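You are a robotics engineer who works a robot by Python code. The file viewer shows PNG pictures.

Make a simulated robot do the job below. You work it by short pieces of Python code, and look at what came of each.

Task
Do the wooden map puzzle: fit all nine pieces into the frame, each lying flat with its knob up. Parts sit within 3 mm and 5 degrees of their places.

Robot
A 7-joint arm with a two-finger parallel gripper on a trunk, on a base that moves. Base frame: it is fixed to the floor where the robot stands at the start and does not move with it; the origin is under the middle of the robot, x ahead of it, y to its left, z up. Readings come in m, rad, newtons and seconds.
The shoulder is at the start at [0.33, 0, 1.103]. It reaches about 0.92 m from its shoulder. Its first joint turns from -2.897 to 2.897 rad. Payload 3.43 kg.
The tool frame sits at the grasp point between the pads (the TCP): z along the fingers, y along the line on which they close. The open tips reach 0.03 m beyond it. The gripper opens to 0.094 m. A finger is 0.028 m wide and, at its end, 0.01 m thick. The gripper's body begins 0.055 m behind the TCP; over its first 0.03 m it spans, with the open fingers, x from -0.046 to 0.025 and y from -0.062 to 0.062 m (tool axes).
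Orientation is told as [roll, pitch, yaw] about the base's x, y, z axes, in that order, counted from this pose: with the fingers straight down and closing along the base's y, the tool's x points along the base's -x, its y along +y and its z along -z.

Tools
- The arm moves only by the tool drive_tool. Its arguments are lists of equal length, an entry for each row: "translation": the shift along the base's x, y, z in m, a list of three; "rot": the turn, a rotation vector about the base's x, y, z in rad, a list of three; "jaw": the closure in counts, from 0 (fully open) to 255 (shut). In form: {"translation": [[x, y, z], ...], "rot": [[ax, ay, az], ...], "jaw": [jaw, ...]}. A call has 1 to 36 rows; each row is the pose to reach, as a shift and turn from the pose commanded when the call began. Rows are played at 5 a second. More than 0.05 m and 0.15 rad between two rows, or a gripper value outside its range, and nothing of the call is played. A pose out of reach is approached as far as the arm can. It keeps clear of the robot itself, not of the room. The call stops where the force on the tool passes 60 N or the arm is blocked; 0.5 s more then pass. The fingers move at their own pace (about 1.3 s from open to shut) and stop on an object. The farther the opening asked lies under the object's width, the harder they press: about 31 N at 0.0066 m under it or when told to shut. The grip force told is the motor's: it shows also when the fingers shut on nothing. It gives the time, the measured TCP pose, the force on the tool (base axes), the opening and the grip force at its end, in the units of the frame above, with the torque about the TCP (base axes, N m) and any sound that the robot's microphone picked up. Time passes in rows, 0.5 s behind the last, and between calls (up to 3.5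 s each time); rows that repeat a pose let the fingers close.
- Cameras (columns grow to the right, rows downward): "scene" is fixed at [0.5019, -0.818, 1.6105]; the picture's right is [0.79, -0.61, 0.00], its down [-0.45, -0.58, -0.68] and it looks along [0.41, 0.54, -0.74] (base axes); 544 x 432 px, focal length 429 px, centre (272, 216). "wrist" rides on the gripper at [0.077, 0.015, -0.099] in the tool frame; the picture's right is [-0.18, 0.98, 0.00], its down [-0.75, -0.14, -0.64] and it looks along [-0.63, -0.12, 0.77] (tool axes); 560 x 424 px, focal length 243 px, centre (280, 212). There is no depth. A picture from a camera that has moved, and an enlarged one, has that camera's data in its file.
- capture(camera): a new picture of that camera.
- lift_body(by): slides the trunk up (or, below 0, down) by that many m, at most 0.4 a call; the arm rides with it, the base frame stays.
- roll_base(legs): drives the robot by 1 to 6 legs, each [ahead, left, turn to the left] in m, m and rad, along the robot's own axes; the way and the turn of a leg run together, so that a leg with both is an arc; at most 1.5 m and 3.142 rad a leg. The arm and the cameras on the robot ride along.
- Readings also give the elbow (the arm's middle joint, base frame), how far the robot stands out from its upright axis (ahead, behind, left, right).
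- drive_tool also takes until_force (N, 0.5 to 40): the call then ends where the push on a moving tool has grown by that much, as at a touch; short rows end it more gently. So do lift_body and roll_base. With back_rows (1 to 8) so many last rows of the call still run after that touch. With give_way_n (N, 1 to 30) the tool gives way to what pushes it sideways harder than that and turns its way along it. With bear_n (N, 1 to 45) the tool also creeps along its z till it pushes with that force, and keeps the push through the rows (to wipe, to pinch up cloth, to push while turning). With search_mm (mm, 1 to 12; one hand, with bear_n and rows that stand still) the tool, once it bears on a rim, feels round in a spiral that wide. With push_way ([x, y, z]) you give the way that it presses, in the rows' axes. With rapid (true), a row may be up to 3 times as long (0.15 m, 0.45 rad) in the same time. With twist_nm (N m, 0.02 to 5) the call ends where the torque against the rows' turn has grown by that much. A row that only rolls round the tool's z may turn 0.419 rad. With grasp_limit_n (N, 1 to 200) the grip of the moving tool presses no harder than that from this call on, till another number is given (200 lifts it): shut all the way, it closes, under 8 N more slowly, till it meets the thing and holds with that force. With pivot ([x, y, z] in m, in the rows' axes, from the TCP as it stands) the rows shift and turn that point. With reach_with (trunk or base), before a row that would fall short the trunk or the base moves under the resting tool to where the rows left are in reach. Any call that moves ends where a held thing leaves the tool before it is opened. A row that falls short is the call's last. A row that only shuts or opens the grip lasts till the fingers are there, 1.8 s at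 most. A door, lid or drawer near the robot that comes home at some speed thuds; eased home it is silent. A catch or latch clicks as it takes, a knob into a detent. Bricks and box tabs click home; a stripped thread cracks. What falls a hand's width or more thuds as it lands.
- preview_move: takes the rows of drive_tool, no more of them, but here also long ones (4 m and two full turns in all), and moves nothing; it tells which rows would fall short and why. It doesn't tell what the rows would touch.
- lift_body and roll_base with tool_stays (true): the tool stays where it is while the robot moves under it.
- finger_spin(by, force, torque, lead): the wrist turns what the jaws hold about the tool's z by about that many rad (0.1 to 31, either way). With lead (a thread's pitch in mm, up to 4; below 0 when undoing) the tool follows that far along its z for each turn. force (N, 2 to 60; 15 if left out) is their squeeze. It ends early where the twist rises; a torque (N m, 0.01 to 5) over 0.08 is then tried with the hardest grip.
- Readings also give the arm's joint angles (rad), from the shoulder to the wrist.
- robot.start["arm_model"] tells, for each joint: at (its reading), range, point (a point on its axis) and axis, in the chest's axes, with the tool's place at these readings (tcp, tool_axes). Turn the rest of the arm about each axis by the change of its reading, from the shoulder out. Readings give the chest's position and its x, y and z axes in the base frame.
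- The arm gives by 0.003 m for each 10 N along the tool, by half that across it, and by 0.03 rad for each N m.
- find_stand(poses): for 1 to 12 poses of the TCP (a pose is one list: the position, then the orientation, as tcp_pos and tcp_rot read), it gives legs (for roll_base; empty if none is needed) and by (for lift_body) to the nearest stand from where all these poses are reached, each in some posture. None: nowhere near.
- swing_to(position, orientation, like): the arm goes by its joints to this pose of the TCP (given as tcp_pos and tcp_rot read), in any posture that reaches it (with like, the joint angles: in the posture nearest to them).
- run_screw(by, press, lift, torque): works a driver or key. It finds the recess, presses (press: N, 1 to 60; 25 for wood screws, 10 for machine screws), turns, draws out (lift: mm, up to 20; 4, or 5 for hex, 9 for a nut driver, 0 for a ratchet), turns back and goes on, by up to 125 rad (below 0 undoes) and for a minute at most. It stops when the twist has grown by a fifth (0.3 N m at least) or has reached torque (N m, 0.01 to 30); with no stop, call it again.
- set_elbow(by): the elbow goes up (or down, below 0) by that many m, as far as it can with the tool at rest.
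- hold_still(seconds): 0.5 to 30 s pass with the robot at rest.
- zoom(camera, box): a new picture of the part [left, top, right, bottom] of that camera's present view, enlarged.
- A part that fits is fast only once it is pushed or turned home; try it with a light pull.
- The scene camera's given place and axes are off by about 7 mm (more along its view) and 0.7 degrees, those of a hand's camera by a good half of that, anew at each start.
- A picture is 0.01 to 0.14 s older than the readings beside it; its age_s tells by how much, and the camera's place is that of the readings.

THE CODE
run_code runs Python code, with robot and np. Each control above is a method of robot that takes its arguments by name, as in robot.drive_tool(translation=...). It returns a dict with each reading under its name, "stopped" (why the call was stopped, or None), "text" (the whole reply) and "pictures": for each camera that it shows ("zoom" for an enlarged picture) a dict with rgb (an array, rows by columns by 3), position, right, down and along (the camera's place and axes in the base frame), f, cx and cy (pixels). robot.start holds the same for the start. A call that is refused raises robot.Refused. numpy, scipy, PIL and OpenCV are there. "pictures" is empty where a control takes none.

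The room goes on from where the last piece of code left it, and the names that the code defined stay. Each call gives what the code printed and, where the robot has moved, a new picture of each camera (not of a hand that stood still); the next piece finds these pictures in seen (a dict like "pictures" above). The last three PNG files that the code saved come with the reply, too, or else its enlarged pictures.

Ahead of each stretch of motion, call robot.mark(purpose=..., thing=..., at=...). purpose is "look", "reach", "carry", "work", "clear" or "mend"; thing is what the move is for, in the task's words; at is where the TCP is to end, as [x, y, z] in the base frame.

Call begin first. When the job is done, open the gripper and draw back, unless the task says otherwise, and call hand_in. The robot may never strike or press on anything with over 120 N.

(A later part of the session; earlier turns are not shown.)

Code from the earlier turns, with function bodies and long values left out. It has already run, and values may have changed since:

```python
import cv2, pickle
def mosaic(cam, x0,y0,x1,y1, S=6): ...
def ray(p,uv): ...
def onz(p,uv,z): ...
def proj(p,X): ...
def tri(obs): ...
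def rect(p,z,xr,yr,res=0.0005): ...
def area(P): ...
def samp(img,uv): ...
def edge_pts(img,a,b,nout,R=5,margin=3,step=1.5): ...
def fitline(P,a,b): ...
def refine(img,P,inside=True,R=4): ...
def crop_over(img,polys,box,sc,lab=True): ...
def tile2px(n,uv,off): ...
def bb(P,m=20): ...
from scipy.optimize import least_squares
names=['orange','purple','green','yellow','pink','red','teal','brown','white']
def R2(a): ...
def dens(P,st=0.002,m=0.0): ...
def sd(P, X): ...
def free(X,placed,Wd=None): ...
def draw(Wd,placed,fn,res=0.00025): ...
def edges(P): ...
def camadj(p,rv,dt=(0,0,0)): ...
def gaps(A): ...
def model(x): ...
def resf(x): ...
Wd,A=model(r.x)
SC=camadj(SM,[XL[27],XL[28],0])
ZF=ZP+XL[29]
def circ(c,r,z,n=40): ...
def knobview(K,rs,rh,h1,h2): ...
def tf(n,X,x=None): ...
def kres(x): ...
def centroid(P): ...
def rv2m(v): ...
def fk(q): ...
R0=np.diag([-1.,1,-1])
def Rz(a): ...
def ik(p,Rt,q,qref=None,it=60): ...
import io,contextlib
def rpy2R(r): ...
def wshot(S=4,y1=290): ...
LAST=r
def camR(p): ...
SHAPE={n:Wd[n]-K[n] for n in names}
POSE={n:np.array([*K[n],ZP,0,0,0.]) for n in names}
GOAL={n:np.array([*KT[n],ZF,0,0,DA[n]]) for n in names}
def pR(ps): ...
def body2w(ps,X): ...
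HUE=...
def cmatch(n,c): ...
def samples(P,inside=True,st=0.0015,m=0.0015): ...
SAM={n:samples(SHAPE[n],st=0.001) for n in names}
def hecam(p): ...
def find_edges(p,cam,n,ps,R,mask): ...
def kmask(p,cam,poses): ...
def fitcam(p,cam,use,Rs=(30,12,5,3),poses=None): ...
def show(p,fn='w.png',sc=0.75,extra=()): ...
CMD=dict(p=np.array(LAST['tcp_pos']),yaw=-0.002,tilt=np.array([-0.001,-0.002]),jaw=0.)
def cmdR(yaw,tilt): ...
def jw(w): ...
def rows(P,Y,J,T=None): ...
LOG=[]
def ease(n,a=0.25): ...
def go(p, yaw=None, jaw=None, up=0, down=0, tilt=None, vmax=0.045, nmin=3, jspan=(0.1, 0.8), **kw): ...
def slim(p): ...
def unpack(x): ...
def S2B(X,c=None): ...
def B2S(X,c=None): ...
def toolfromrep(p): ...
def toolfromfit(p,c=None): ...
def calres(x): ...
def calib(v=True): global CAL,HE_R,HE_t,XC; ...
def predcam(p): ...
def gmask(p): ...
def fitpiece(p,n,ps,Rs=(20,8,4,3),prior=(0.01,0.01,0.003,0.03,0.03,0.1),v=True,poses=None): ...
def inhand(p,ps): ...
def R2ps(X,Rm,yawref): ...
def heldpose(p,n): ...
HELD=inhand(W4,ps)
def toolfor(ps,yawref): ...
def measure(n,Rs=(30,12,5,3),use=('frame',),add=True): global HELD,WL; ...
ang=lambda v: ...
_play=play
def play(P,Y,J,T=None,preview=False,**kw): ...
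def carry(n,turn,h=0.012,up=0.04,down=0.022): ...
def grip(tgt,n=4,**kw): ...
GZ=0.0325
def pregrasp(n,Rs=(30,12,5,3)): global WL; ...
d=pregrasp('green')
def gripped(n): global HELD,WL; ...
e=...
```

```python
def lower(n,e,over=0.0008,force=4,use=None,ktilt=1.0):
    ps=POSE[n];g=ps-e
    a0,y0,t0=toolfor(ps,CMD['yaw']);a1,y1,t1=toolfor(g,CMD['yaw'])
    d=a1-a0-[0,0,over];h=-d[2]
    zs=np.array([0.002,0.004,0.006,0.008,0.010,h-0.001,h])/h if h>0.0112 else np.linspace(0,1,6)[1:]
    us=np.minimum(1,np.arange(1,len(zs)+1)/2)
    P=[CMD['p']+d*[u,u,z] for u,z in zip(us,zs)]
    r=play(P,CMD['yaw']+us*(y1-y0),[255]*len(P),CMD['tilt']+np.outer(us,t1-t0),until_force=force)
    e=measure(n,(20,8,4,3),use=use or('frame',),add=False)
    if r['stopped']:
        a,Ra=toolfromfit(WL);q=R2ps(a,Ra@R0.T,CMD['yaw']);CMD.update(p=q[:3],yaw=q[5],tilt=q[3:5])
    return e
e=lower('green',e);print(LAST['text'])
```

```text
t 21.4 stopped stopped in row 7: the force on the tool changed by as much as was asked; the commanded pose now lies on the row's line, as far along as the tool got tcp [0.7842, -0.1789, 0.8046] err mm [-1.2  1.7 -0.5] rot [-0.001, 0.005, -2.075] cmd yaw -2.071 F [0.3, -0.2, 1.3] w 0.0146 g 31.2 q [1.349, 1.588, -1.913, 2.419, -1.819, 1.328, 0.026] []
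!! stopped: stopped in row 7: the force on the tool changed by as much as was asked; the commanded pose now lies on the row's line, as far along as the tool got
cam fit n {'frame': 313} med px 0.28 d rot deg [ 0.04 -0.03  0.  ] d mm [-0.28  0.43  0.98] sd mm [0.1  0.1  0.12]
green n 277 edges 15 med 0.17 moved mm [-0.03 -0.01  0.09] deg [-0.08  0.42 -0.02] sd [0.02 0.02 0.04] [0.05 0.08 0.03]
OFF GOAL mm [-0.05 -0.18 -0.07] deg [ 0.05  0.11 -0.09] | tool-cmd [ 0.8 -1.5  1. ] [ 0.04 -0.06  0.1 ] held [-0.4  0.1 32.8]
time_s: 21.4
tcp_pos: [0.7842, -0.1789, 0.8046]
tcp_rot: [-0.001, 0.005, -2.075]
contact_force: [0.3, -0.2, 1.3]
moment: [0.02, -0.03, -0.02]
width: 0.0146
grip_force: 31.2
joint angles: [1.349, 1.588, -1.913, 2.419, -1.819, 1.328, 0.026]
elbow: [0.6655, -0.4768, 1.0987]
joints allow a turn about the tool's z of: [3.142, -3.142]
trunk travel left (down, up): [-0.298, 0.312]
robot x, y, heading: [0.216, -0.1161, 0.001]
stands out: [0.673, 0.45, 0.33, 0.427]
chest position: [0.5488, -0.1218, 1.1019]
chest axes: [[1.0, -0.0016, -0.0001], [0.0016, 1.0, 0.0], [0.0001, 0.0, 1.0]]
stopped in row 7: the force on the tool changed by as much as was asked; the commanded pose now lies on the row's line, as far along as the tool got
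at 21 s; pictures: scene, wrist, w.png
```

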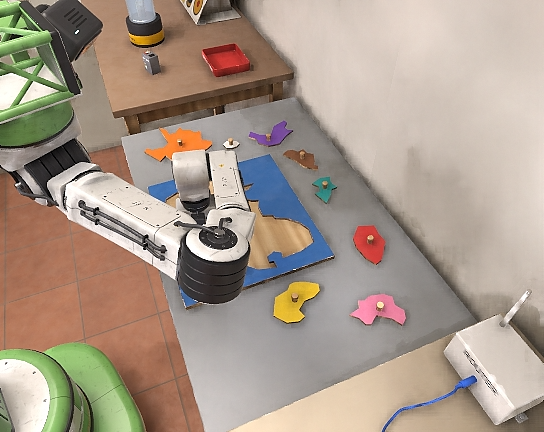

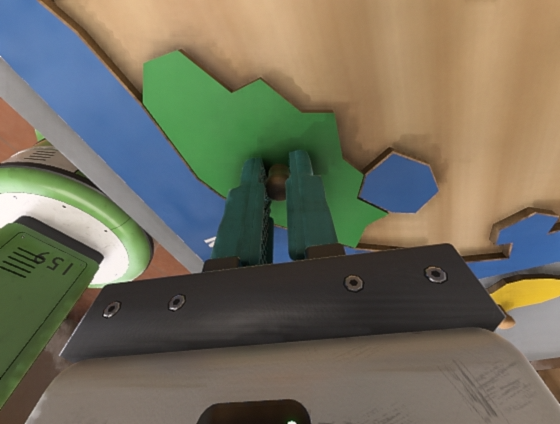

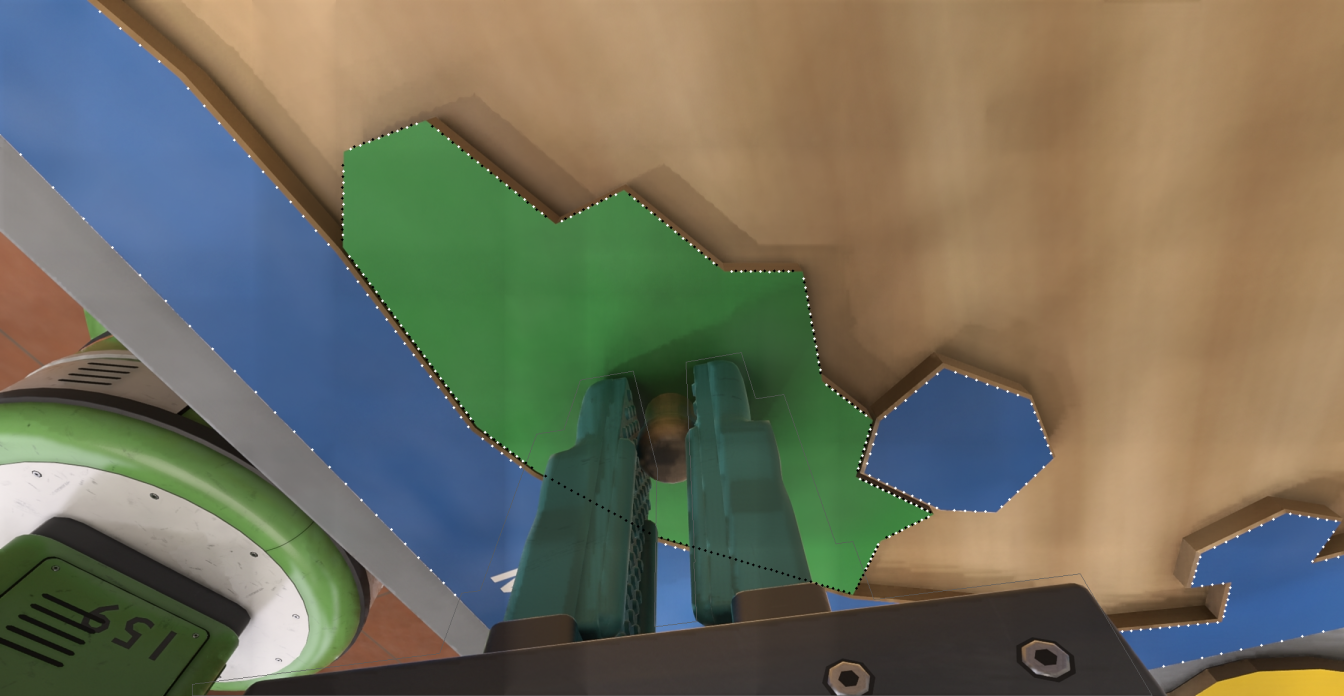

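```python
DONE=['green']
def viewq(n,yaw,done):
    ps=GOAL[n]+[0,0,0.012,0,0,0];Ra=Rz(np.radians(yaw))@R0;a=S2B(ps[:3])+[0,0,0.033];Rc=CAL['R'].T@Ra@CAL['HR']
    cam=dict(position=B2S(a+Ra@CAL['Ht']),right=Rc[:,0],down=Rc[:,1],along=Rc[:,2],f=WL['f'],cx=WL['cx'],cy=WL['cy'])
    m=gmask(dict(WL,width=0.0146));out=[]
    for group in([n],['frame']+done):
        X=[];T=[]
        for g in group:
            pp=ps if g==n else(POSE[g] if g=='frame' else GOAL[g]);X.append(body2w(pp,SAM[g][0]));T.append(SAM[g][1]@pR(pp).T)
        X=np.vstack(X);T=np.vstack(T);u=proj(cam,X)
        ok=((X-cam['position'])@cam['along']>0.03)&(u[:,0]>5)&(u[:,0]<2235)&(u[:,1]>5)&(u[:,1]<1150);X,T,u=X[ok],T[ok],u[ok]
        ok=m[u[:,1].astype(int),u[:,0].astype(int)]==0;X,T,u=X[ok],T[ok],u[ok]
        t=proj(cam,X+T*1e-4)-u;t/=np.linalg.norm(t,axis=1,keepdims=True);N=t[:,::-1]*[1,-1]
        J=np.stack([((proj(cam,X+1e-6*(np.eye(3)[i] if i<3 else np.cross(np.eye(3)[i-3],X-ps[:3])))-u)*N).sum(1)/1e-6 for i in range(6)],1)
        sd_=np.sqrt(np.diag(np.linalg.inv(J.T@J+np.eye(6))));out.append((len(X),round(float(np.hypot(*sd_[:2])*1000),3),round(float(np.degrees(sd_[5])),3)))
        cv2.fillPoly(m,[proj(cam,body2w(ps,np.c_[SHAPE[n],np.zeros(len(SHAPE[n]))])).astype(np.int32)],1)
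    return out
print([(y,viewq('orange',y,DONE)) for y in(105,145,185,215,245)])
def release_to(prev,n,yaw,w=0.03):
    robot.mark(purpose='clear',thing=prev+' puzzle piece',at=(CMD['p']+[0,0,0.045]).tolist())
    r=play([CMD['p']],[CMD['yaw']],[jw(w)])
    assert r['width']>w-0.004
    tgt=S2B(POSE[n][:3])+[0,0,GZ]
    kw=dict(yaw=np.radians(yaw),jaw=jw(0.03),tilt=[0,0],up=0.05,down=0.02)
    assert 'every row is in reach' in go(tgt+[0,0,0.032],preview=True,**kw)
    robot.mark(purpose='reach',thing=n+' puzzle piece',at=tgt.tolist())
    assert not go(tgt+[0,0,0.032],**kw)['stopped']
    d=pregrasp(n);show(WL,sc=0.5);return d
d=release_to('green','orange',305)
```

```text
[(105, [(445, 0.015, 0.009), (325, 0.033, 0.01)]), (145, [(495, 0.015, 0.009), (483, 0.024, 0.008)]), (185, [(487, 0.014, 0.008), (510, 0.021, 0.007)]), (215, [(466, 0.016, 0.008), (450, 0.018, 0.005)]), (245, [(451, 0.016, 0.008), (510, 0.02, 0.005)])]
t 22.2 stopped None tcp [0.7845, -0.1787, 0.8043] err mm [-0.5  1.7 -1.3] rot [-0.003, -0.002, -2.072] cmd yaw -2.073 F [-0.4, -0.3, -0.5] w 0.0295 g 0.0 q [1.34, 1.588, -1.915, 2.416, -1.817, 1.335, 0.031] ['mean force: [-0.07, -0.05, 0.61]']
17 rows every row is in reach
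t 25.9 stopped None tcp [0.9347, 0.2012, 0.8307] err mm [-0.3  1.  -0.4] rot [-0.009, -0.011, -0.956] cmd yaw -0.960 F [0.2, -0.4, 0.4] w 0.0295 g 0.1 q [0.099, 1.555, -1.737, 1.546, -1.585, 1.415, -0.737] []
cam fit n {'orange': 404, 'frame': 184} med px 0.24 d rot deg [-0.05  0.13  0.06] d mm [-0.41  0.57  0.03] sd mm [0.08 0.06 0.06]
to go mm [  0.8  -0.4 -31. ] tool tilt [-0.76  0.01]
at 26 s; pictures: scene, wrist, w.png
```

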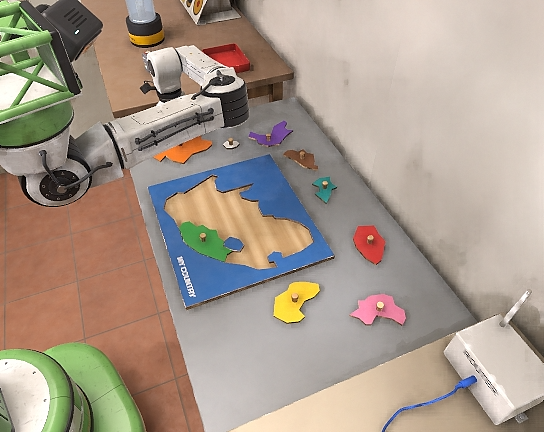

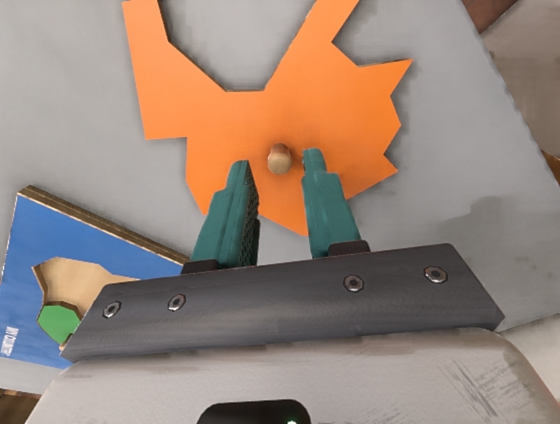

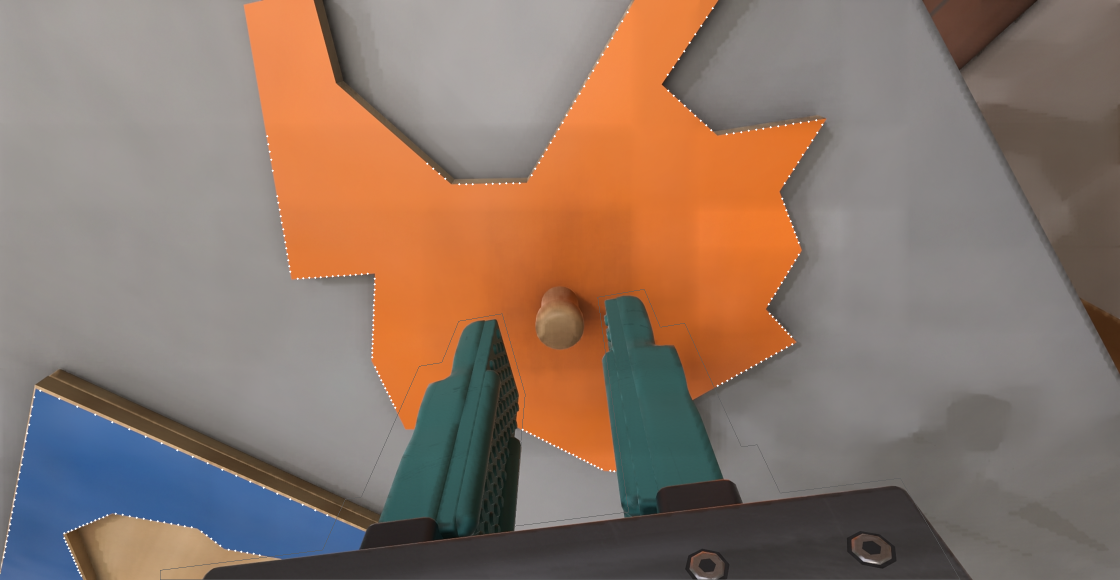

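```python
# restore my record of the commanded pose (the touch stop kept the row's line)
c_true=[l[0] for l in LOG if l[1]['time_s']==21.4][0];c_used=[l[0] for l in LOG if l[1]['time_s']==22.2][0]
CMD['tilt']=CMD['tilt']+R2(CMD['yaw']-c_used['yaw'])@(c_true['tilt']-c_used['tilt']);CMD['yaw']+=c_true['yaw']-c_used['yaw'];CMD['p'][:2]+=(c_true['p']-c_used['p'])[:2]
print(CMD)
HUE['orange']=(24,9,0.55)
def edge_res(p,n):
    X,U,N,I=p['obs'][n];ps=p['poses'][n];Rm=pR(ps);d=ray(p['cam'],U);o=p['cam']['position']
    t=((ps[:3]-o)@Rm[:,2])/(d@Rm[:,2]);return ((o+d*t[:,None]-ps[:3])@Rm)[:,:2],X,I
Y,X,I=edge_res(WL,'orange');dd=-sd(SHAPE['orange'],Y)*1000
print({int(i):(dd[I==i][:3].mean().round(2).item(),dd[I==i][-3:].mean().round(2).item()) for i in set(I)})
def lower(n,e,over=0.0005,force=4,use=None):
    ps=POSE[n];g=ps-e
    a0,y0,t0=toolfor(ps,CMD['yaw']);a1,y1,t1=toolfor(g,CMD['yaw'])
    d=a1-a0-[0,0,over];h=-d[2]
    zs=np.array([0.002,0.004,0.006,0.008,0.010,h-0.001,h])/h if h>0.0112 else np.linspace(0,1,6)[1:]
    us=np.minimum(1,np.arange(1,len(zs)+1)/2)
    P=[CMD['p']+d*[u,u,z] for u,z in zip(us,zs)]
    r=_play(P,CMD['yaw']+us*(y1-y0),[255]*len(P),CMD['tilt']+np.outer(us,t1-t0),until_force=force)
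    e=measure(n,(20,8,4,3),use=use or('frame',),add=False)
    if r['stopped']: CMD['p'][2]=toolfromfit(WL)[0][2]-0.0003*max(r['contact_force'][2],0)
    return e
def grip(d,n=4,**kw):
    u=ease(n,0.4);a,Ra=toolfromfit(WL);tl=R2ps(a,Ra@R0.T,0)[3:5]
    d=d+(Ra@[0,0,GZ]-[0,0,-GZ]);tgt=CMD['p']+d;us=np.r_[np.minimum(1,1.4*u),1]
    P=[CMD['p']+d*[w,w,v] for v,w in zip(u,us)]+[tgt]
    return play(P,[CMD['yaw']]*(n+1),[CMD['jaw']]*n+[255],CMD['tilt']-np.outer(us,tl),**kw)
grip(d);gripped('orange')
```

```text
{'p': array([0.9354, 0.2   , 0.8311]), 'yaw': np.float64(5.325518380771079), 'tilt': array([-0.0088,  0.0008]), 'jaw': np.float64(173.61702127659578)}
{1: (0.22, 0.14), 2: (-0.12, 0.01), 3: (0.06, -0.0), 4: (0.03, 0.04), 5: (0.0, -0.06), 6: (0.03, 0.03), 7: (0.0, 0.04), 8: (-0.01, -0.05), 11: (-0.05, -0.05), 12: (0.02, 0.07), 14: (-0.01, 0.06), 15: (-0.01, -0.03), 16: (0.26, 0.11), 17: (-0.02, 0.0), 20: (0.13, 0.15), 21: (0.06, -0.02), 22: (0.03, 0.02)}
t 28.0 stopped None tcp [0.9357, 0.2005, 0.7984] err mm [-0.5  1.3 -1.7] rot [0.0, 0.0, -0.957] cmd yaw -0.958 F [0.4, -0.1, -0.3] w 0.0149 g 30.8 q [0.105, 1.489, -1.754, 1.529, -1.644, 1.384, -0.749] []
cam fit n {'orange': 463} med px 0.19 d rot deg [-0.13  0.07  0.06] d mm [-1.2  -0.7  -0.09] sd mm [0.06 0.08 0.04]
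held mm [ 0.6  0.4 32.1] tilt [ 0.06 -0.11]
at 28 s; pictures: scene, wrist, w.png
```

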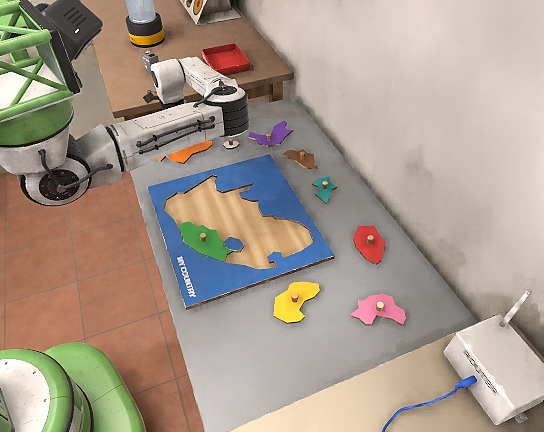

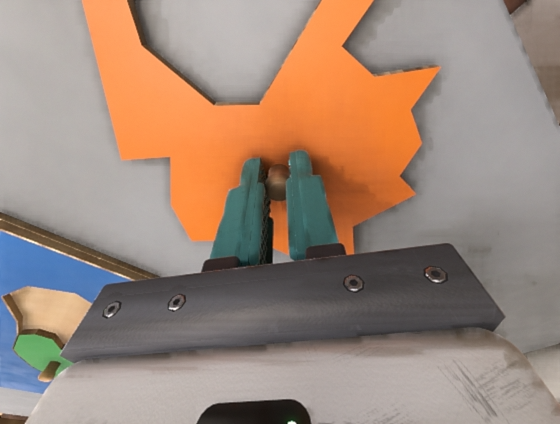

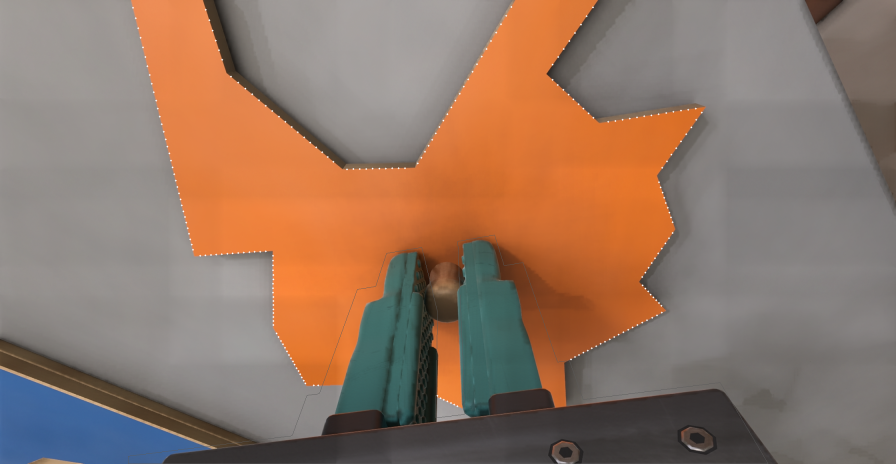

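```python
if carry('orange',-96,up=0.048,down=0.03):
    e=measure('orange',use=['frame']);fitpiece(WL,'green',POSE['green'],(5,3))
```

```text
to [ 0.8841 -0.0878  0.8174] 209.0628911784751 [ 0.0018 -0.001 ]
19 rows every row is in reach
t 32.3 stopped None tcp [0.8842, -0.0876, 0.8168] err mm [ 0.1  0.2 -0.6] rot [-0.006, 0.0, -2.633] cmd yaw -2.634 F [0.5, 0.1, -1.5] w 0.0149 g 31.3 q [0.937, 1.56, -1.808, 2.142, -1.709, 1.375, 0.707] []
cam fit n {'frame': 388} med px 0.22 d rot deg [-0.02  0.01  0.01] d mm [-0.34 -0.66  0.52] sd mm [0.05 0.04 0.03]
orange n 444 edges 18 med 0.34 moved mm [0.1  0.04 0.04] deg [-0.02  0.08 -0.06] sd [0.03 0.02 0.03] [0.02 0.04 0.02]
OFF GOAL mm [-0.45  0.35 12.22] deg [0.05 0.09 0.06] | tool-cmd [-0.4  0.4  0.1] [0.08 0.02 0.12] held [ 0.6  0.4 32.1]
green few edges 1
at 32 s; pictures: scene, wrist, w.png
```

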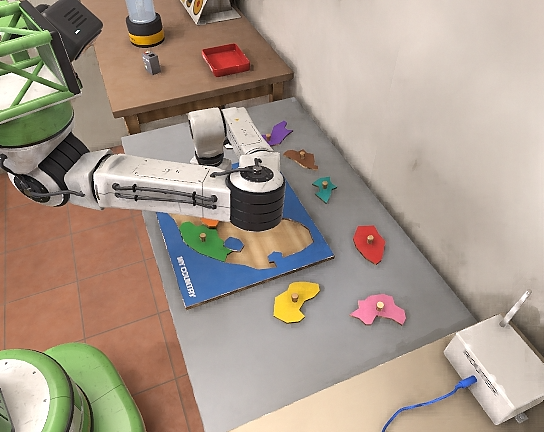

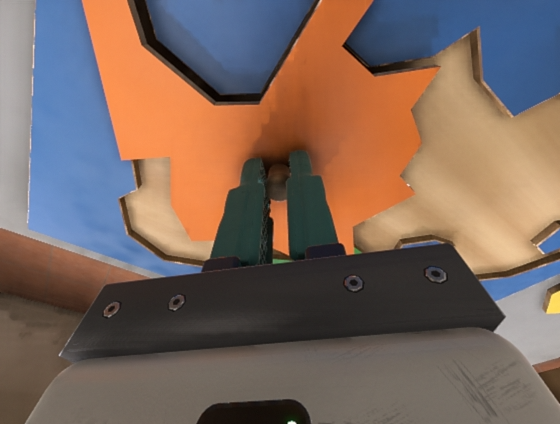

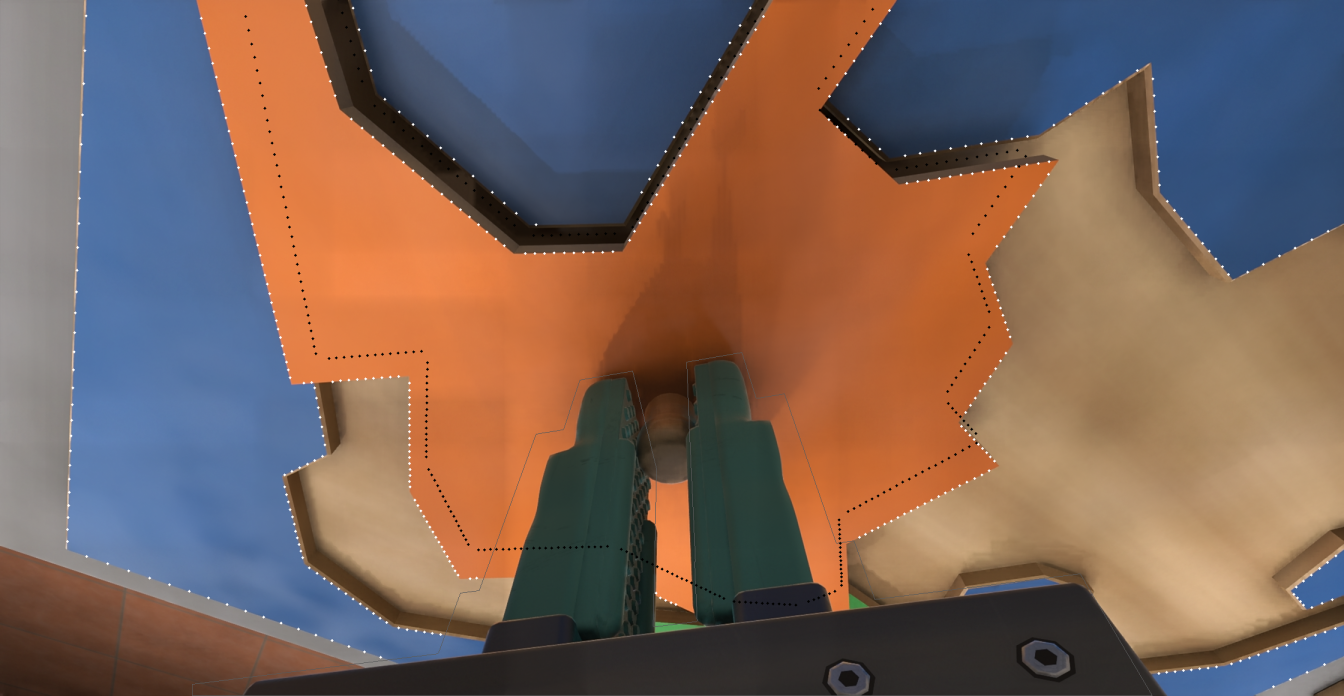

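```python
e=lower('orange',e)
```

```text
t 34.1 stopped None tcp [0.8842, -0.0862, 0.8053] err mm [-0.3  1.9  0.9] rot [-0.003, 0.002, -2.63] cmd yaw -2.635 F [-0.3, 0.7, 0.8] w 0.0149 g 30.8 q [0.934, 1.543, -1.833, 2.129, -1.735, 1.363, 0.703] []
cam fit n {'frame': 401} med px 0.33 d rot deg [ 0.   -0.15 -0.01] d mm [-0.68 -0.04  1.03] sd mm [0.05 0.05 0.03]
orange n 373 edges 16 med 0.32 moved mm [-0.02 -0.03 -0.08] deg [-0.17  0.08  0.03] sd [0.02 0.02 0.04] [0.04 0.05 0.02]
OFF GOAL mm [ 0.31 -0.02  0.21] deg [-0.16  0.06  0.12] | tool-cmd [-0.1  0.4  0.9] [ 0.09 -0.    0.21] held [ 0.6  0.5 32.2]
at 34 s; pictures: scene, wrist, w.png
```

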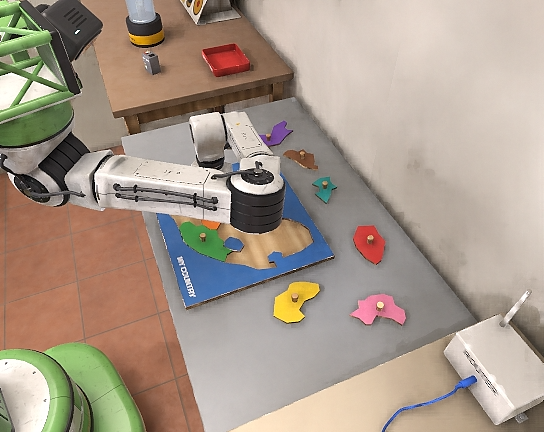

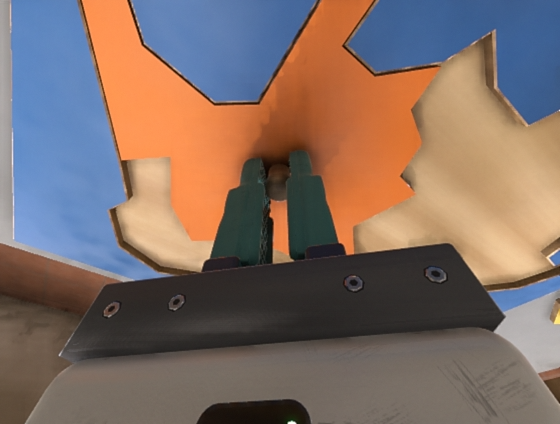

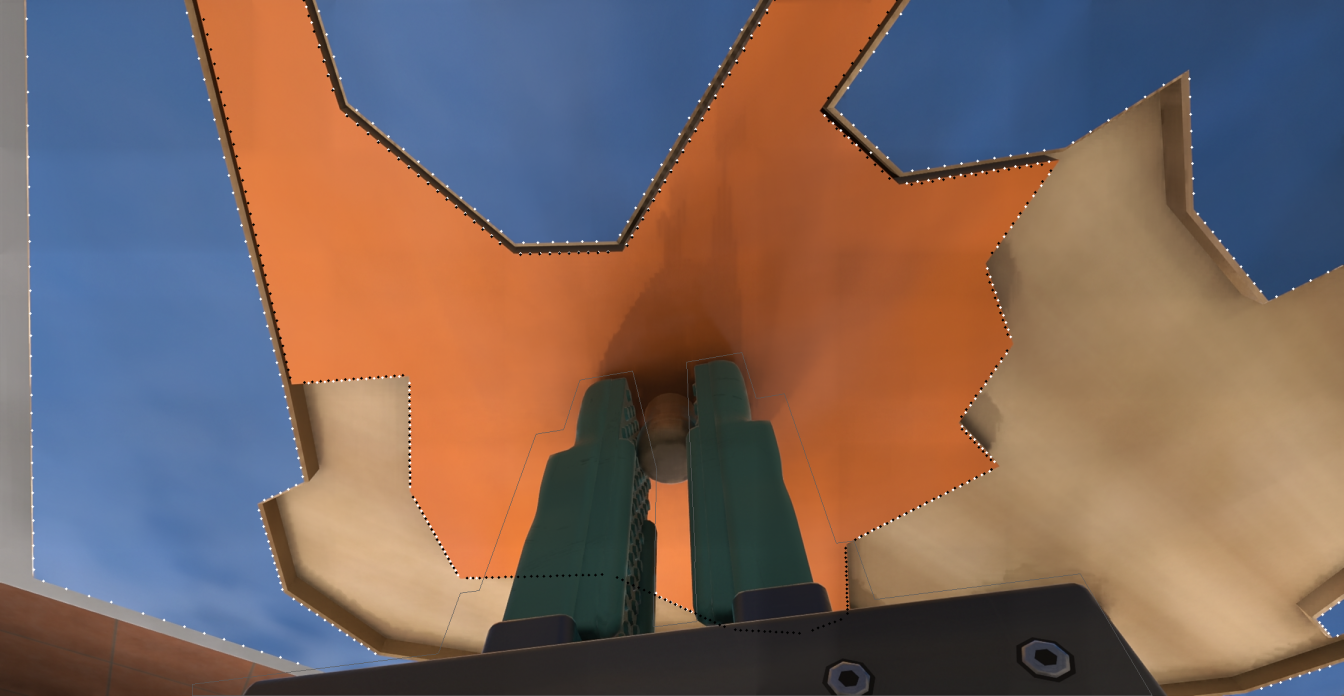

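```python
def flat(n):
    POSE[n][2:5]=[ZF,0,0]
    if n not in DONE: DONE.append(n)
flat('green');flat('orange')
print([(y,viewq('purple',y,DONE)) for y in(165,185,205)])
d=release_to('orange','purple',293)
```

```text
[(165, [(365, 0.023, 0.014), (497, 0.025, 0.011)]), (185, [(359, 0.022, 0.013), (578, 0.02, 0.01)]), (205, [(333, 0.022, 0.014), (628, 0.02, 0.007)])]
t 35.1 stopped None tcp [0.8845, -0.0866, 0.8041] err mm [-0.   1.5 -0.3] rot [-0.002, 0.001, -2.639] cmd yaw -2.635 F [0.1, 1.1, 0.4] w 0.0299 g 0.2 q [0.934, 1.541, -1.834, 2.128, -1.738, 1.361, 0.71] ['mean force: [-0.22, 0.11, 1.43]']
17 rows every row is in reach
t 39.0 stopped None tcp [1.168, 0.0487, 0.8305] err mm [-0.6  0.5 -0.8] rot [-0.003, -0.001, -1.173] cmd yaw -1.169 F [-0.5, 0.3, 0.1] w 0.0299 g 0.0 q [0.208, 1.517, -1.705, 0.829, -1.518, 1.436, -1.349] []
cam fit n {'orange': 202, 'purple': 375, 'brown': 54, 'white': 49, 'frame': 166} med px 0.35 d rot deg [0.11 0.13 0.02] d mm [0.08 0.84 0.78] sd mm [0.08 0.08 0.07]
to go mm [ -0.4  -1.3 -31.6] tool tilt [-0.03  0.13]
at 39 s; pictures: scene, wrist, w.png
```

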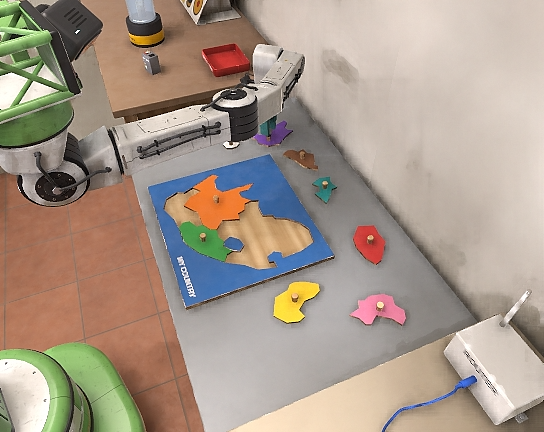

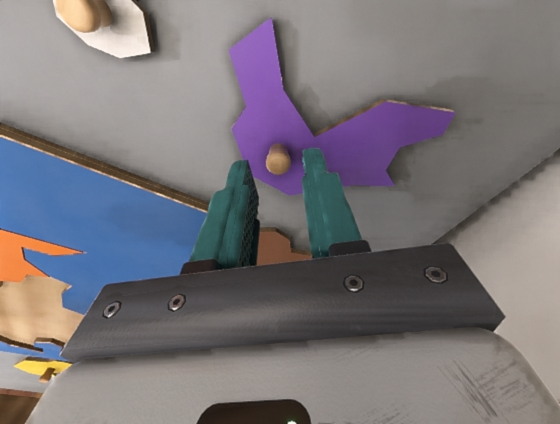

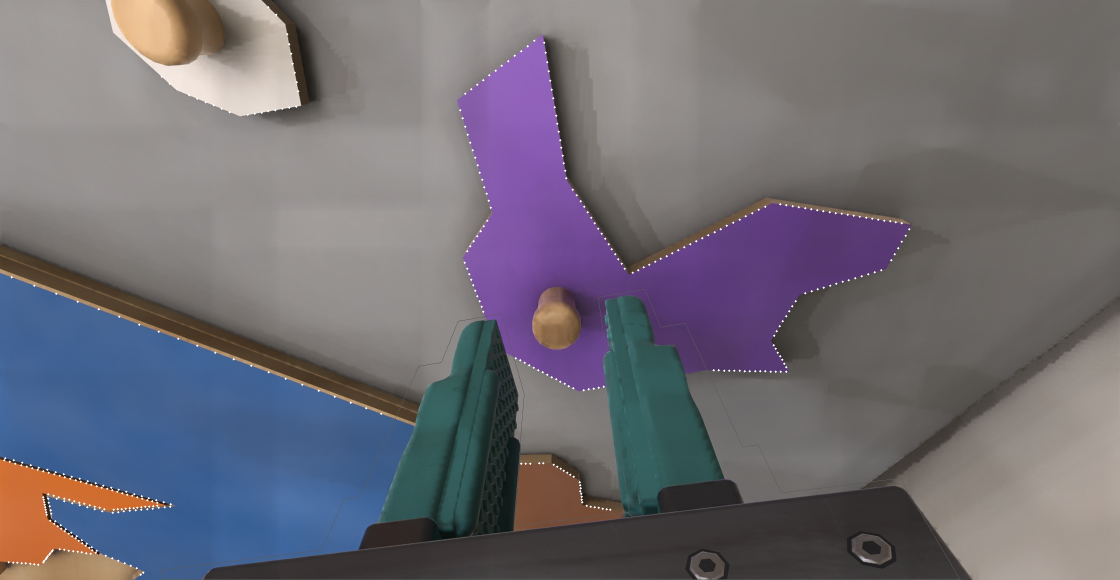

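```python
def reshape(p,n):
    Y,X,I=edge_res(p,n);P=SHAPE[n];N=len(P);sg=np.sign(area(P))
    def f(x):
        Q=P+x.reshape(-1,2);a=Q[I];t=Q[(I+1)%N]-a;t/=np.linalg.norm(t,axis=1,keepdims=True)
        return np.r_[((Y-a)*t[:,::-1]*[1,-1]).sum(1)/0.0001,x/0.0002]
    r=least_squares(f,np.zeros(2*N),loss='soft_l1',x_scale=1e-4);print(n,'vertex shifts mm',(np.linalg.norm(r.x.reshape(-1,2),axis=1)*1000).round(2))
    SHAPE[n]=P+r.x.reshape(-1,2);SAM[n]=samples(SHAPE[n],st=0.001)
def scenecheck(upd=True,free_=False):
    global SL
    with contextlib.redirect_stdout(io.StringIO()): p=SL=mosaic('scene',140,148,342,315)
    fitcam(p,SC,['frame'],(8,4,3))
    print('frame shift px',np.abs(proj(p['cam'],np.c_[Wd['outer'],[ZF]*4])-proj(dict(SC,cx=p['cx'],cy=p['cy']),np.c_[Wd['outer'],[ZF]*4])).max().round(2))
    for n in DONE:
        ps,sd_=fitpiece(p,n,POSE[n],(5,3),prior=(0.01,0.01,0.003,0.03,0.03,0.1) if free_ else(0.01,0.01,1e-6,1e-5,1e-5,0.1),v=False)
        if ps is None: continue
        print(n,len(p['obs'][n][0]),'was',((POSE[n]-GOAL[n])[:2]*1000).round(2),np.degrees((POSE[n]-GOAL[n])[5]).round(2),'scene',((ps-GOAL[n])[:3]*1000).round(2),np.degrees((ps-GOAL[n])[3:]).round(2))
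        if upd and sd_[:2].max()<0.00015: POSE[n]=ps
def poly(n,ps): return SHAPE[n]@R2(ps[5]).T+ps[:2]
def bestfit(n):
    X=dens(SHAPE[n],0.002,0.001);others=[poly(m,POSE[m] if m in DONE else GOAL[m]) for m in names if m!=n]
    def cl(x):
        Y=X@R2(GOAL[n][5]+x[2]).T+GOAL[n][:2]+x[:2]
        d=np.minimum(sd(Wd['hole'],Y),-sd(Wd['les'],Y))-0.0009
        for P in others: d=np.minimum(d,-sd(P,Y))
        return d*1000
    r=least_squares(lambda x:np.exp(-1.5*cl(x)),np.zeros(3),x_scale=[1e-3,1e-3,1e-2],diff_step=None)
    print('best fit',(r.x[:2]*1000).round(2),np.degrees(r.x[2]).round(2),'min gap',cl(r.x).min().round(2))
    return np.array([r.x[0],r.x[1],0,0,0,r.x[2]])
scenecheck();reshape(WL,'purple');bf=bestfit('purple')
grip(d);gripped('purple')
```

```text
cam fit n {'frame': 1433} med px 0.11 d rot deg [-0.   -0.01  0.  ] d mm [-0.17  0.02 -0.08] sd mm [0.33 0.2  0.29]
frame shift px 0.09
green 380 was [-0.05 -0.18] -0.09 scene [ 0.09 -0.01  0.  ] [-0.  -0.  -0.1]
orange 611 was [ 0.31 -0.02] 0.12 scene [ 0.07 -0.33  0.  ] [ 0.   -0.    0.02]
purple vertex shifts mm [0.43 1.09 0.25 0.05 0.14 0.04 0.14 0.14 0.26 0.01 0.03 0.2  0.19 0.26 0.29]
best fit [-0.04 -0.12] 0.1 min gap 0.73
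t 40.9 stopped None tcp [1.1682, 0.0474, 0.7979] err mm [ 0.1  0.5 -1.9] rot [0.002, 0.002, -1.171] cmd yaw -1.169 F [-1.0, 0.3, -0.3] w 0.0144 g 30.6 q [0.202, 1.471, -1.723, 0.808, -1.538, 1.391, -1.363] []
cam fit n {'purple': 358} med px 0.06 d rot deg [ 0.04  0.01 -0.07] d mm [-0.28  0.83  1.15] sd mm [0.1  0.11 0.09]
held mm [ 0.2 -0.  32.1] tilt [0.18 0.08]
at 41 s; pictures: scene, wrist, w.png
```

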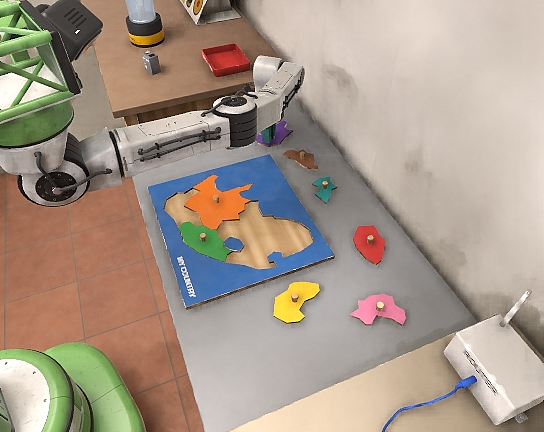

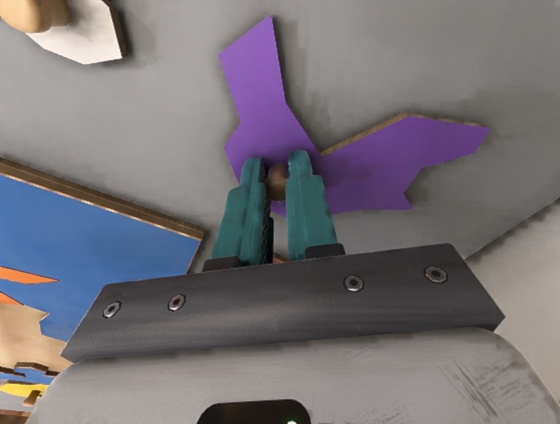

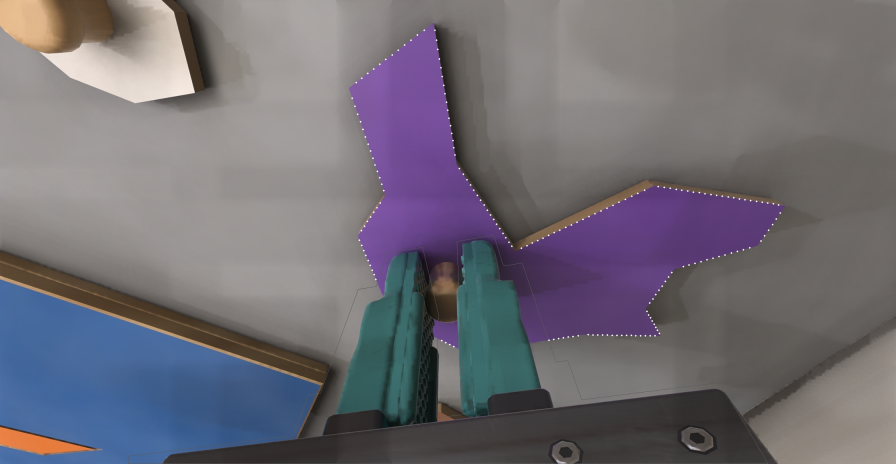

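```python
def neigh(n):
    for m in DONE:
        ps,sd_=fitpiece(WL,m,POSE[m],(6,3),prior=(0.0005,0.0005,1e-6,1e-5,1e-5,0.005),v=False)
        if ps is None: continue
        print(m,len(WL['obs'][m][0]),'was',((POSE[m]-GOAL[m])[:2]*1000).round(2),np.degrees((POSE[m]-GOAL[m])[5]).round(2),'wrist',((ps-GOAL[m])[:2]*1000).round(2),np.degrees((ps-GOAL[m])[5]).round(2),(sd_[:2]*1000).round(2))
        if sd_[:2].max()<0.0001 and len(WL['obs'][m][0])>70: POSE[m]=ps
    return bestfit(n)
if carry('purple',-110,up=0.048,down=0.03):
    e=measure('purple');bf=neigh('purple')
```

```text
to [ 0.7981 -0.0171  0.8172] 182.72855402937674 [-0.0018 -0.0041]
21 rows every row is in reach
t 45.4 stopped None tcp [0.7962, -0.014, 0.8168] err mm [-1.9  3.1 -0.4] rot [0.003, 0.005, -3.092] cmd yaw -3.094 F [-0.1, 0.5, -0.4] w 0.0144 g 31.0 q [0.709, 1.531, -1.817, 2.354, -1.78, 1.429, 1.616] []
cam fit n {'frame': 184} med px 0.20 d rot deg [-0.19 -0.27  0.07] d mm [-1.02 -0.11  1.04] sd mm [0.21 0.12 0.14]
purple n 358 edges 15 med 0.09 moved mm [ 0.04  0.05 -0.04] deg [-0.02  0.06  0.01] sd [0.02 0.01 0.06] [0.04 0.05 0.02]
OFF GOAL mm [-1.46  0.81 11.07] deg [-0.28 -0.26  0.08] | tool-cmd [-1.6  1.  -0.9] [-0.24 -0.28  0.06] held [ 0.2 -0.1 32.2]
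green 135 was [ 0.09 -0.01] -0.1 wrist [-0.02  0.33] -0.18 [0.04 0.08]
orange 177 was [ 0.07 -0.33] 0.02 wrist [-0.24  0.14] 0.06 [0.02 0.03]
best fit [-0.15  0.11] 0.08 min gap 0.5
at 45 s; pictures: scene, wrist, w.png
```

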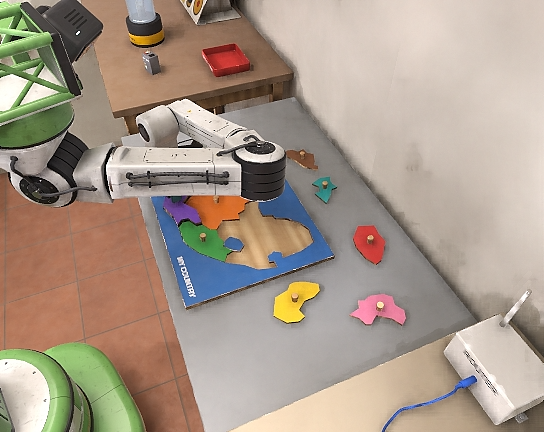

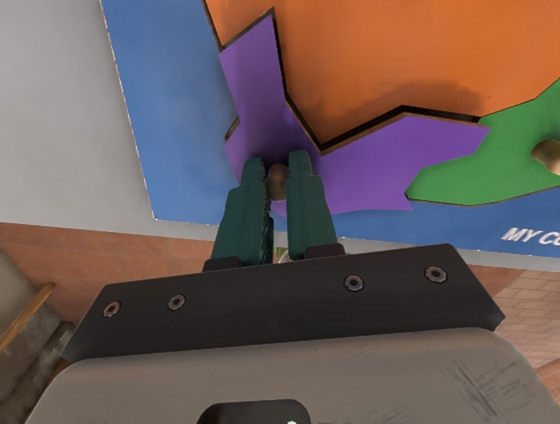

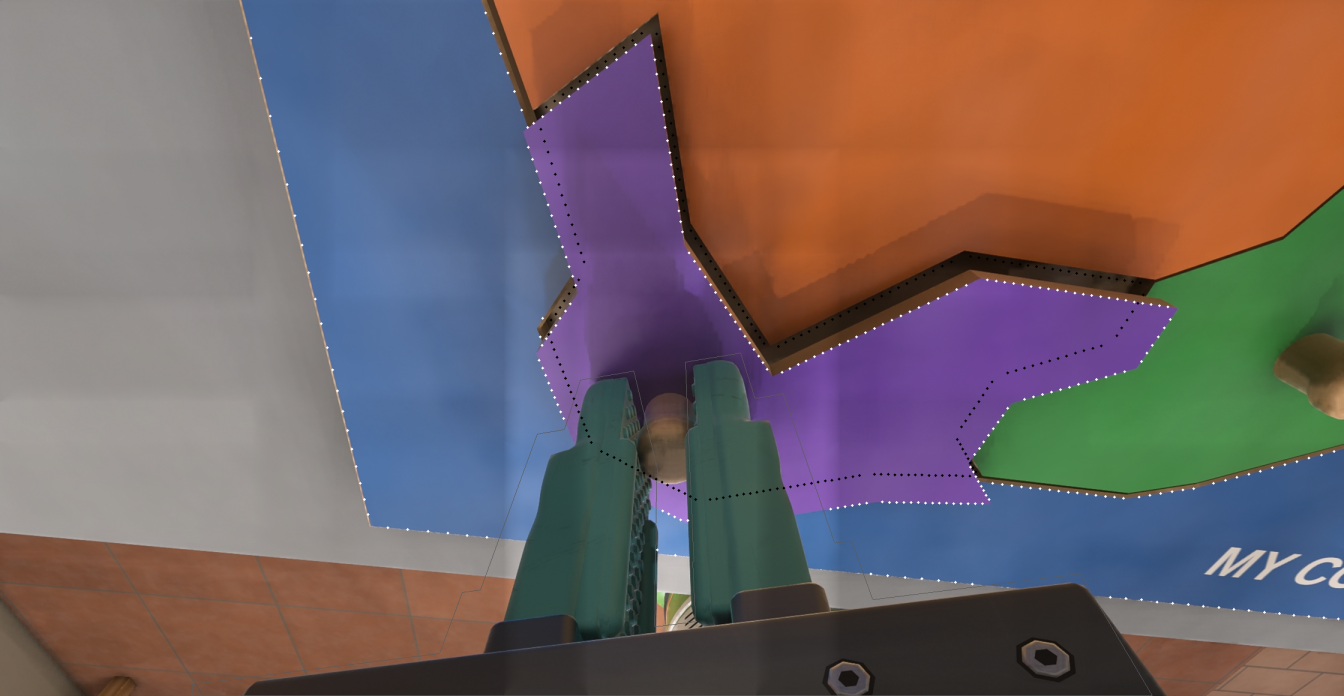

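```python
def nudge(n,e,h=0.008):
    ps=POSE[n];g=ps-e+[0,0,h,0,0,0]
    a0,y0,t0=toolfor(ps,CMD['yaw']);a1,y1,t1=toolfor(g,CMD['yaw']);us=np.array([0.5,1])
    play(CMD['p']+np.outer(us,a1-a0),CMD['yaw']+us*(y1-y0),[255]*2,CMD['tilt']+np.outer(us,t1-t0))
    return measure(n,(20,8,4,3),use=['frame']+DONE,add=False)
e=measure('purple',use=['frame']+DONE,add=False)
e=nudge('purple',e-bf)
```

```text
cam fit n {'frame': 184, 'green': 135, 'orange': 179} med px 0.22 d rot deg [-0.15 -0.2   0.05] d mm [-0.78 -0.14  0.9 ] sd mm [0.08 0.06 0.06]
purple n 358 edges 15 med 0.10 moved mm [-0. -0.  0.] deg [-0.  0.  0.] sd [0.02 0.01 0.05] [0.04 0.05 0.02]
OFF GOAL mm [-1.46  0.81 11.05] deg [-0.27 -0.24  0.07] | tool-cmd [-1.6  1.  -1. ] [-0.23 -0.26  0.05] held [ 0.2 -0.1 32.2]
t 46.1 stopped None tcp [0.8001, -0.0169, 0.8135] err mm [ 0.5  1.  -0.5] rot [-0.003, -0.002, -3.093] cmd yaw -3.094 F [-0.2, -0.1, -0.7] w 0.0144 g 30.9 q [0.721, 1.527, -1.822, 2.346, -1.778, 1.419, 1.595] []
cam fit n {'frame': 197, 'green': 135, 'orange': 133} med px 0.27 d rot deg [-0.08 -0.31 -0.  ] d mm [-0.43  0.51  0.73] sd mm [0.08 0.07 0.07]
purple n 358 edges 15 med 0.09 moved mm [0.01 0.   0.03] deg [ 0.02 -0.01 -0.  ] sd [0.02 0.01 0.06] [0.04 0.05 0.02]
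OFF GOAL mm [ 0.43 -0.23  8.77] deg [0.1  0.16 0.1 ] | tool-cmd [-0.9  0.6 -0.2] [-0.14 -0.09  0.07] held [ 0.2 -0.1 32.2]
at 46 s; pictures: scene, wrist, w.png
```

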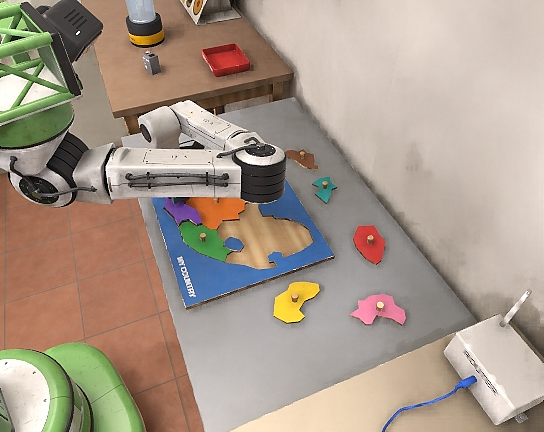

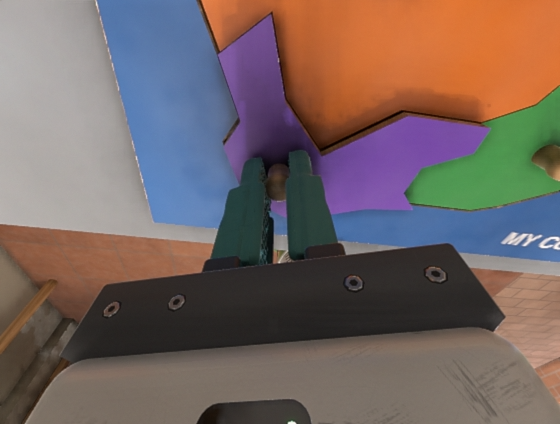

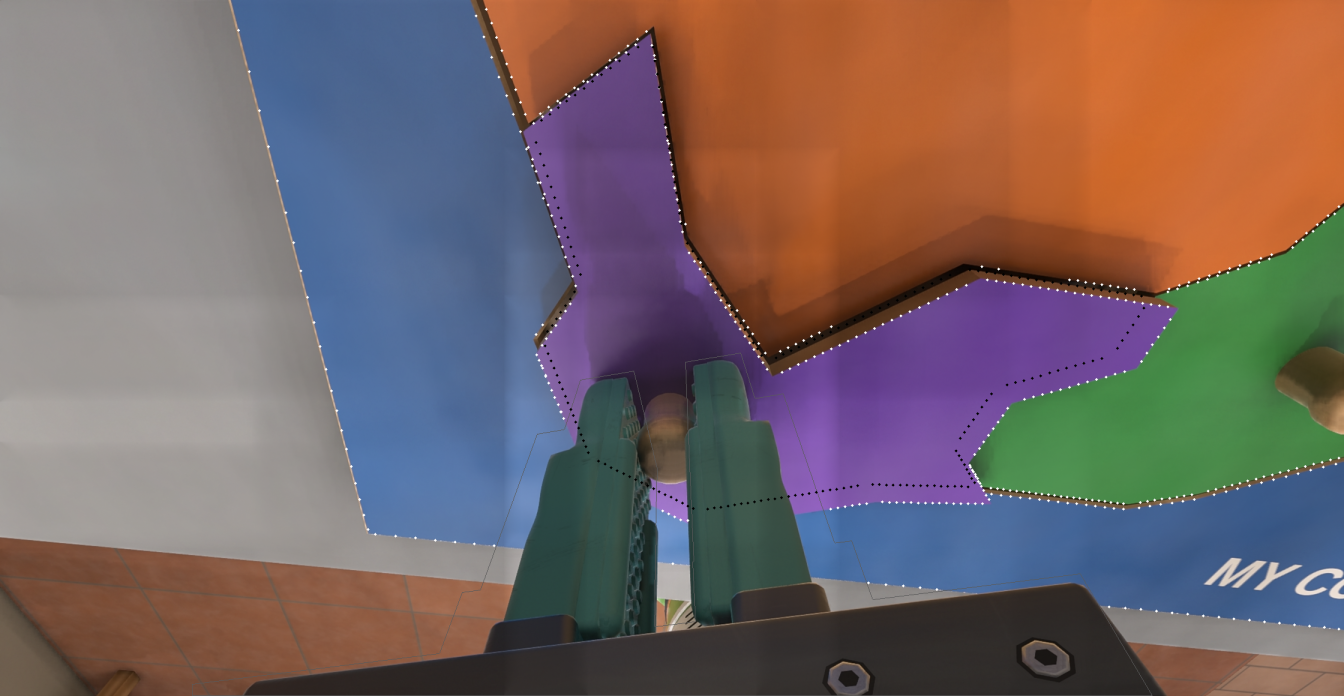

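```python
e=lower('purple',e-bf+[0.00015,-0.0001,0,0,0,0],use=['frame']+DONE)
```

```text
t 47.5 stopped None tcp [0.7989, -0.0158, 0.8048] err mm [0.2 1.6 0.2] rot [0.001, 0.0, -3.095] cmd yaw -3.094 F [0.4, 0.6, 1.5] w 0.0144 g 31.2 q [0.714, 1.513, -1.845, 2.339, -1.805, 1.415, 1.602] []
cam fit n {'frame': 231, 'green': 179, 'orange': 154} med px 0.21 d rot deg [-0.03 -0.17  0.02] d mm [-0.74 -0.17  0.18] sd mm [0.07 0.06 0.06]
purple n 357 edges 15 med 0.10 moved mm [ 0.05 -0.04  0.08] deg [-0.09 -0.01 -0.03] sd [0.02 0.01 0.06] [0.04 0.06 0.02]
OFF GOAL mm [0.4  0.57 0.03] deg [-0.15  0.05 -0.02] | tool-cmd [-0.2  1.1  0.2] [-0.21 -0.03  0.  ] held [ 0.3 -0.  32.1]
at 48 s; pictures: scene, wrist, w.png
```

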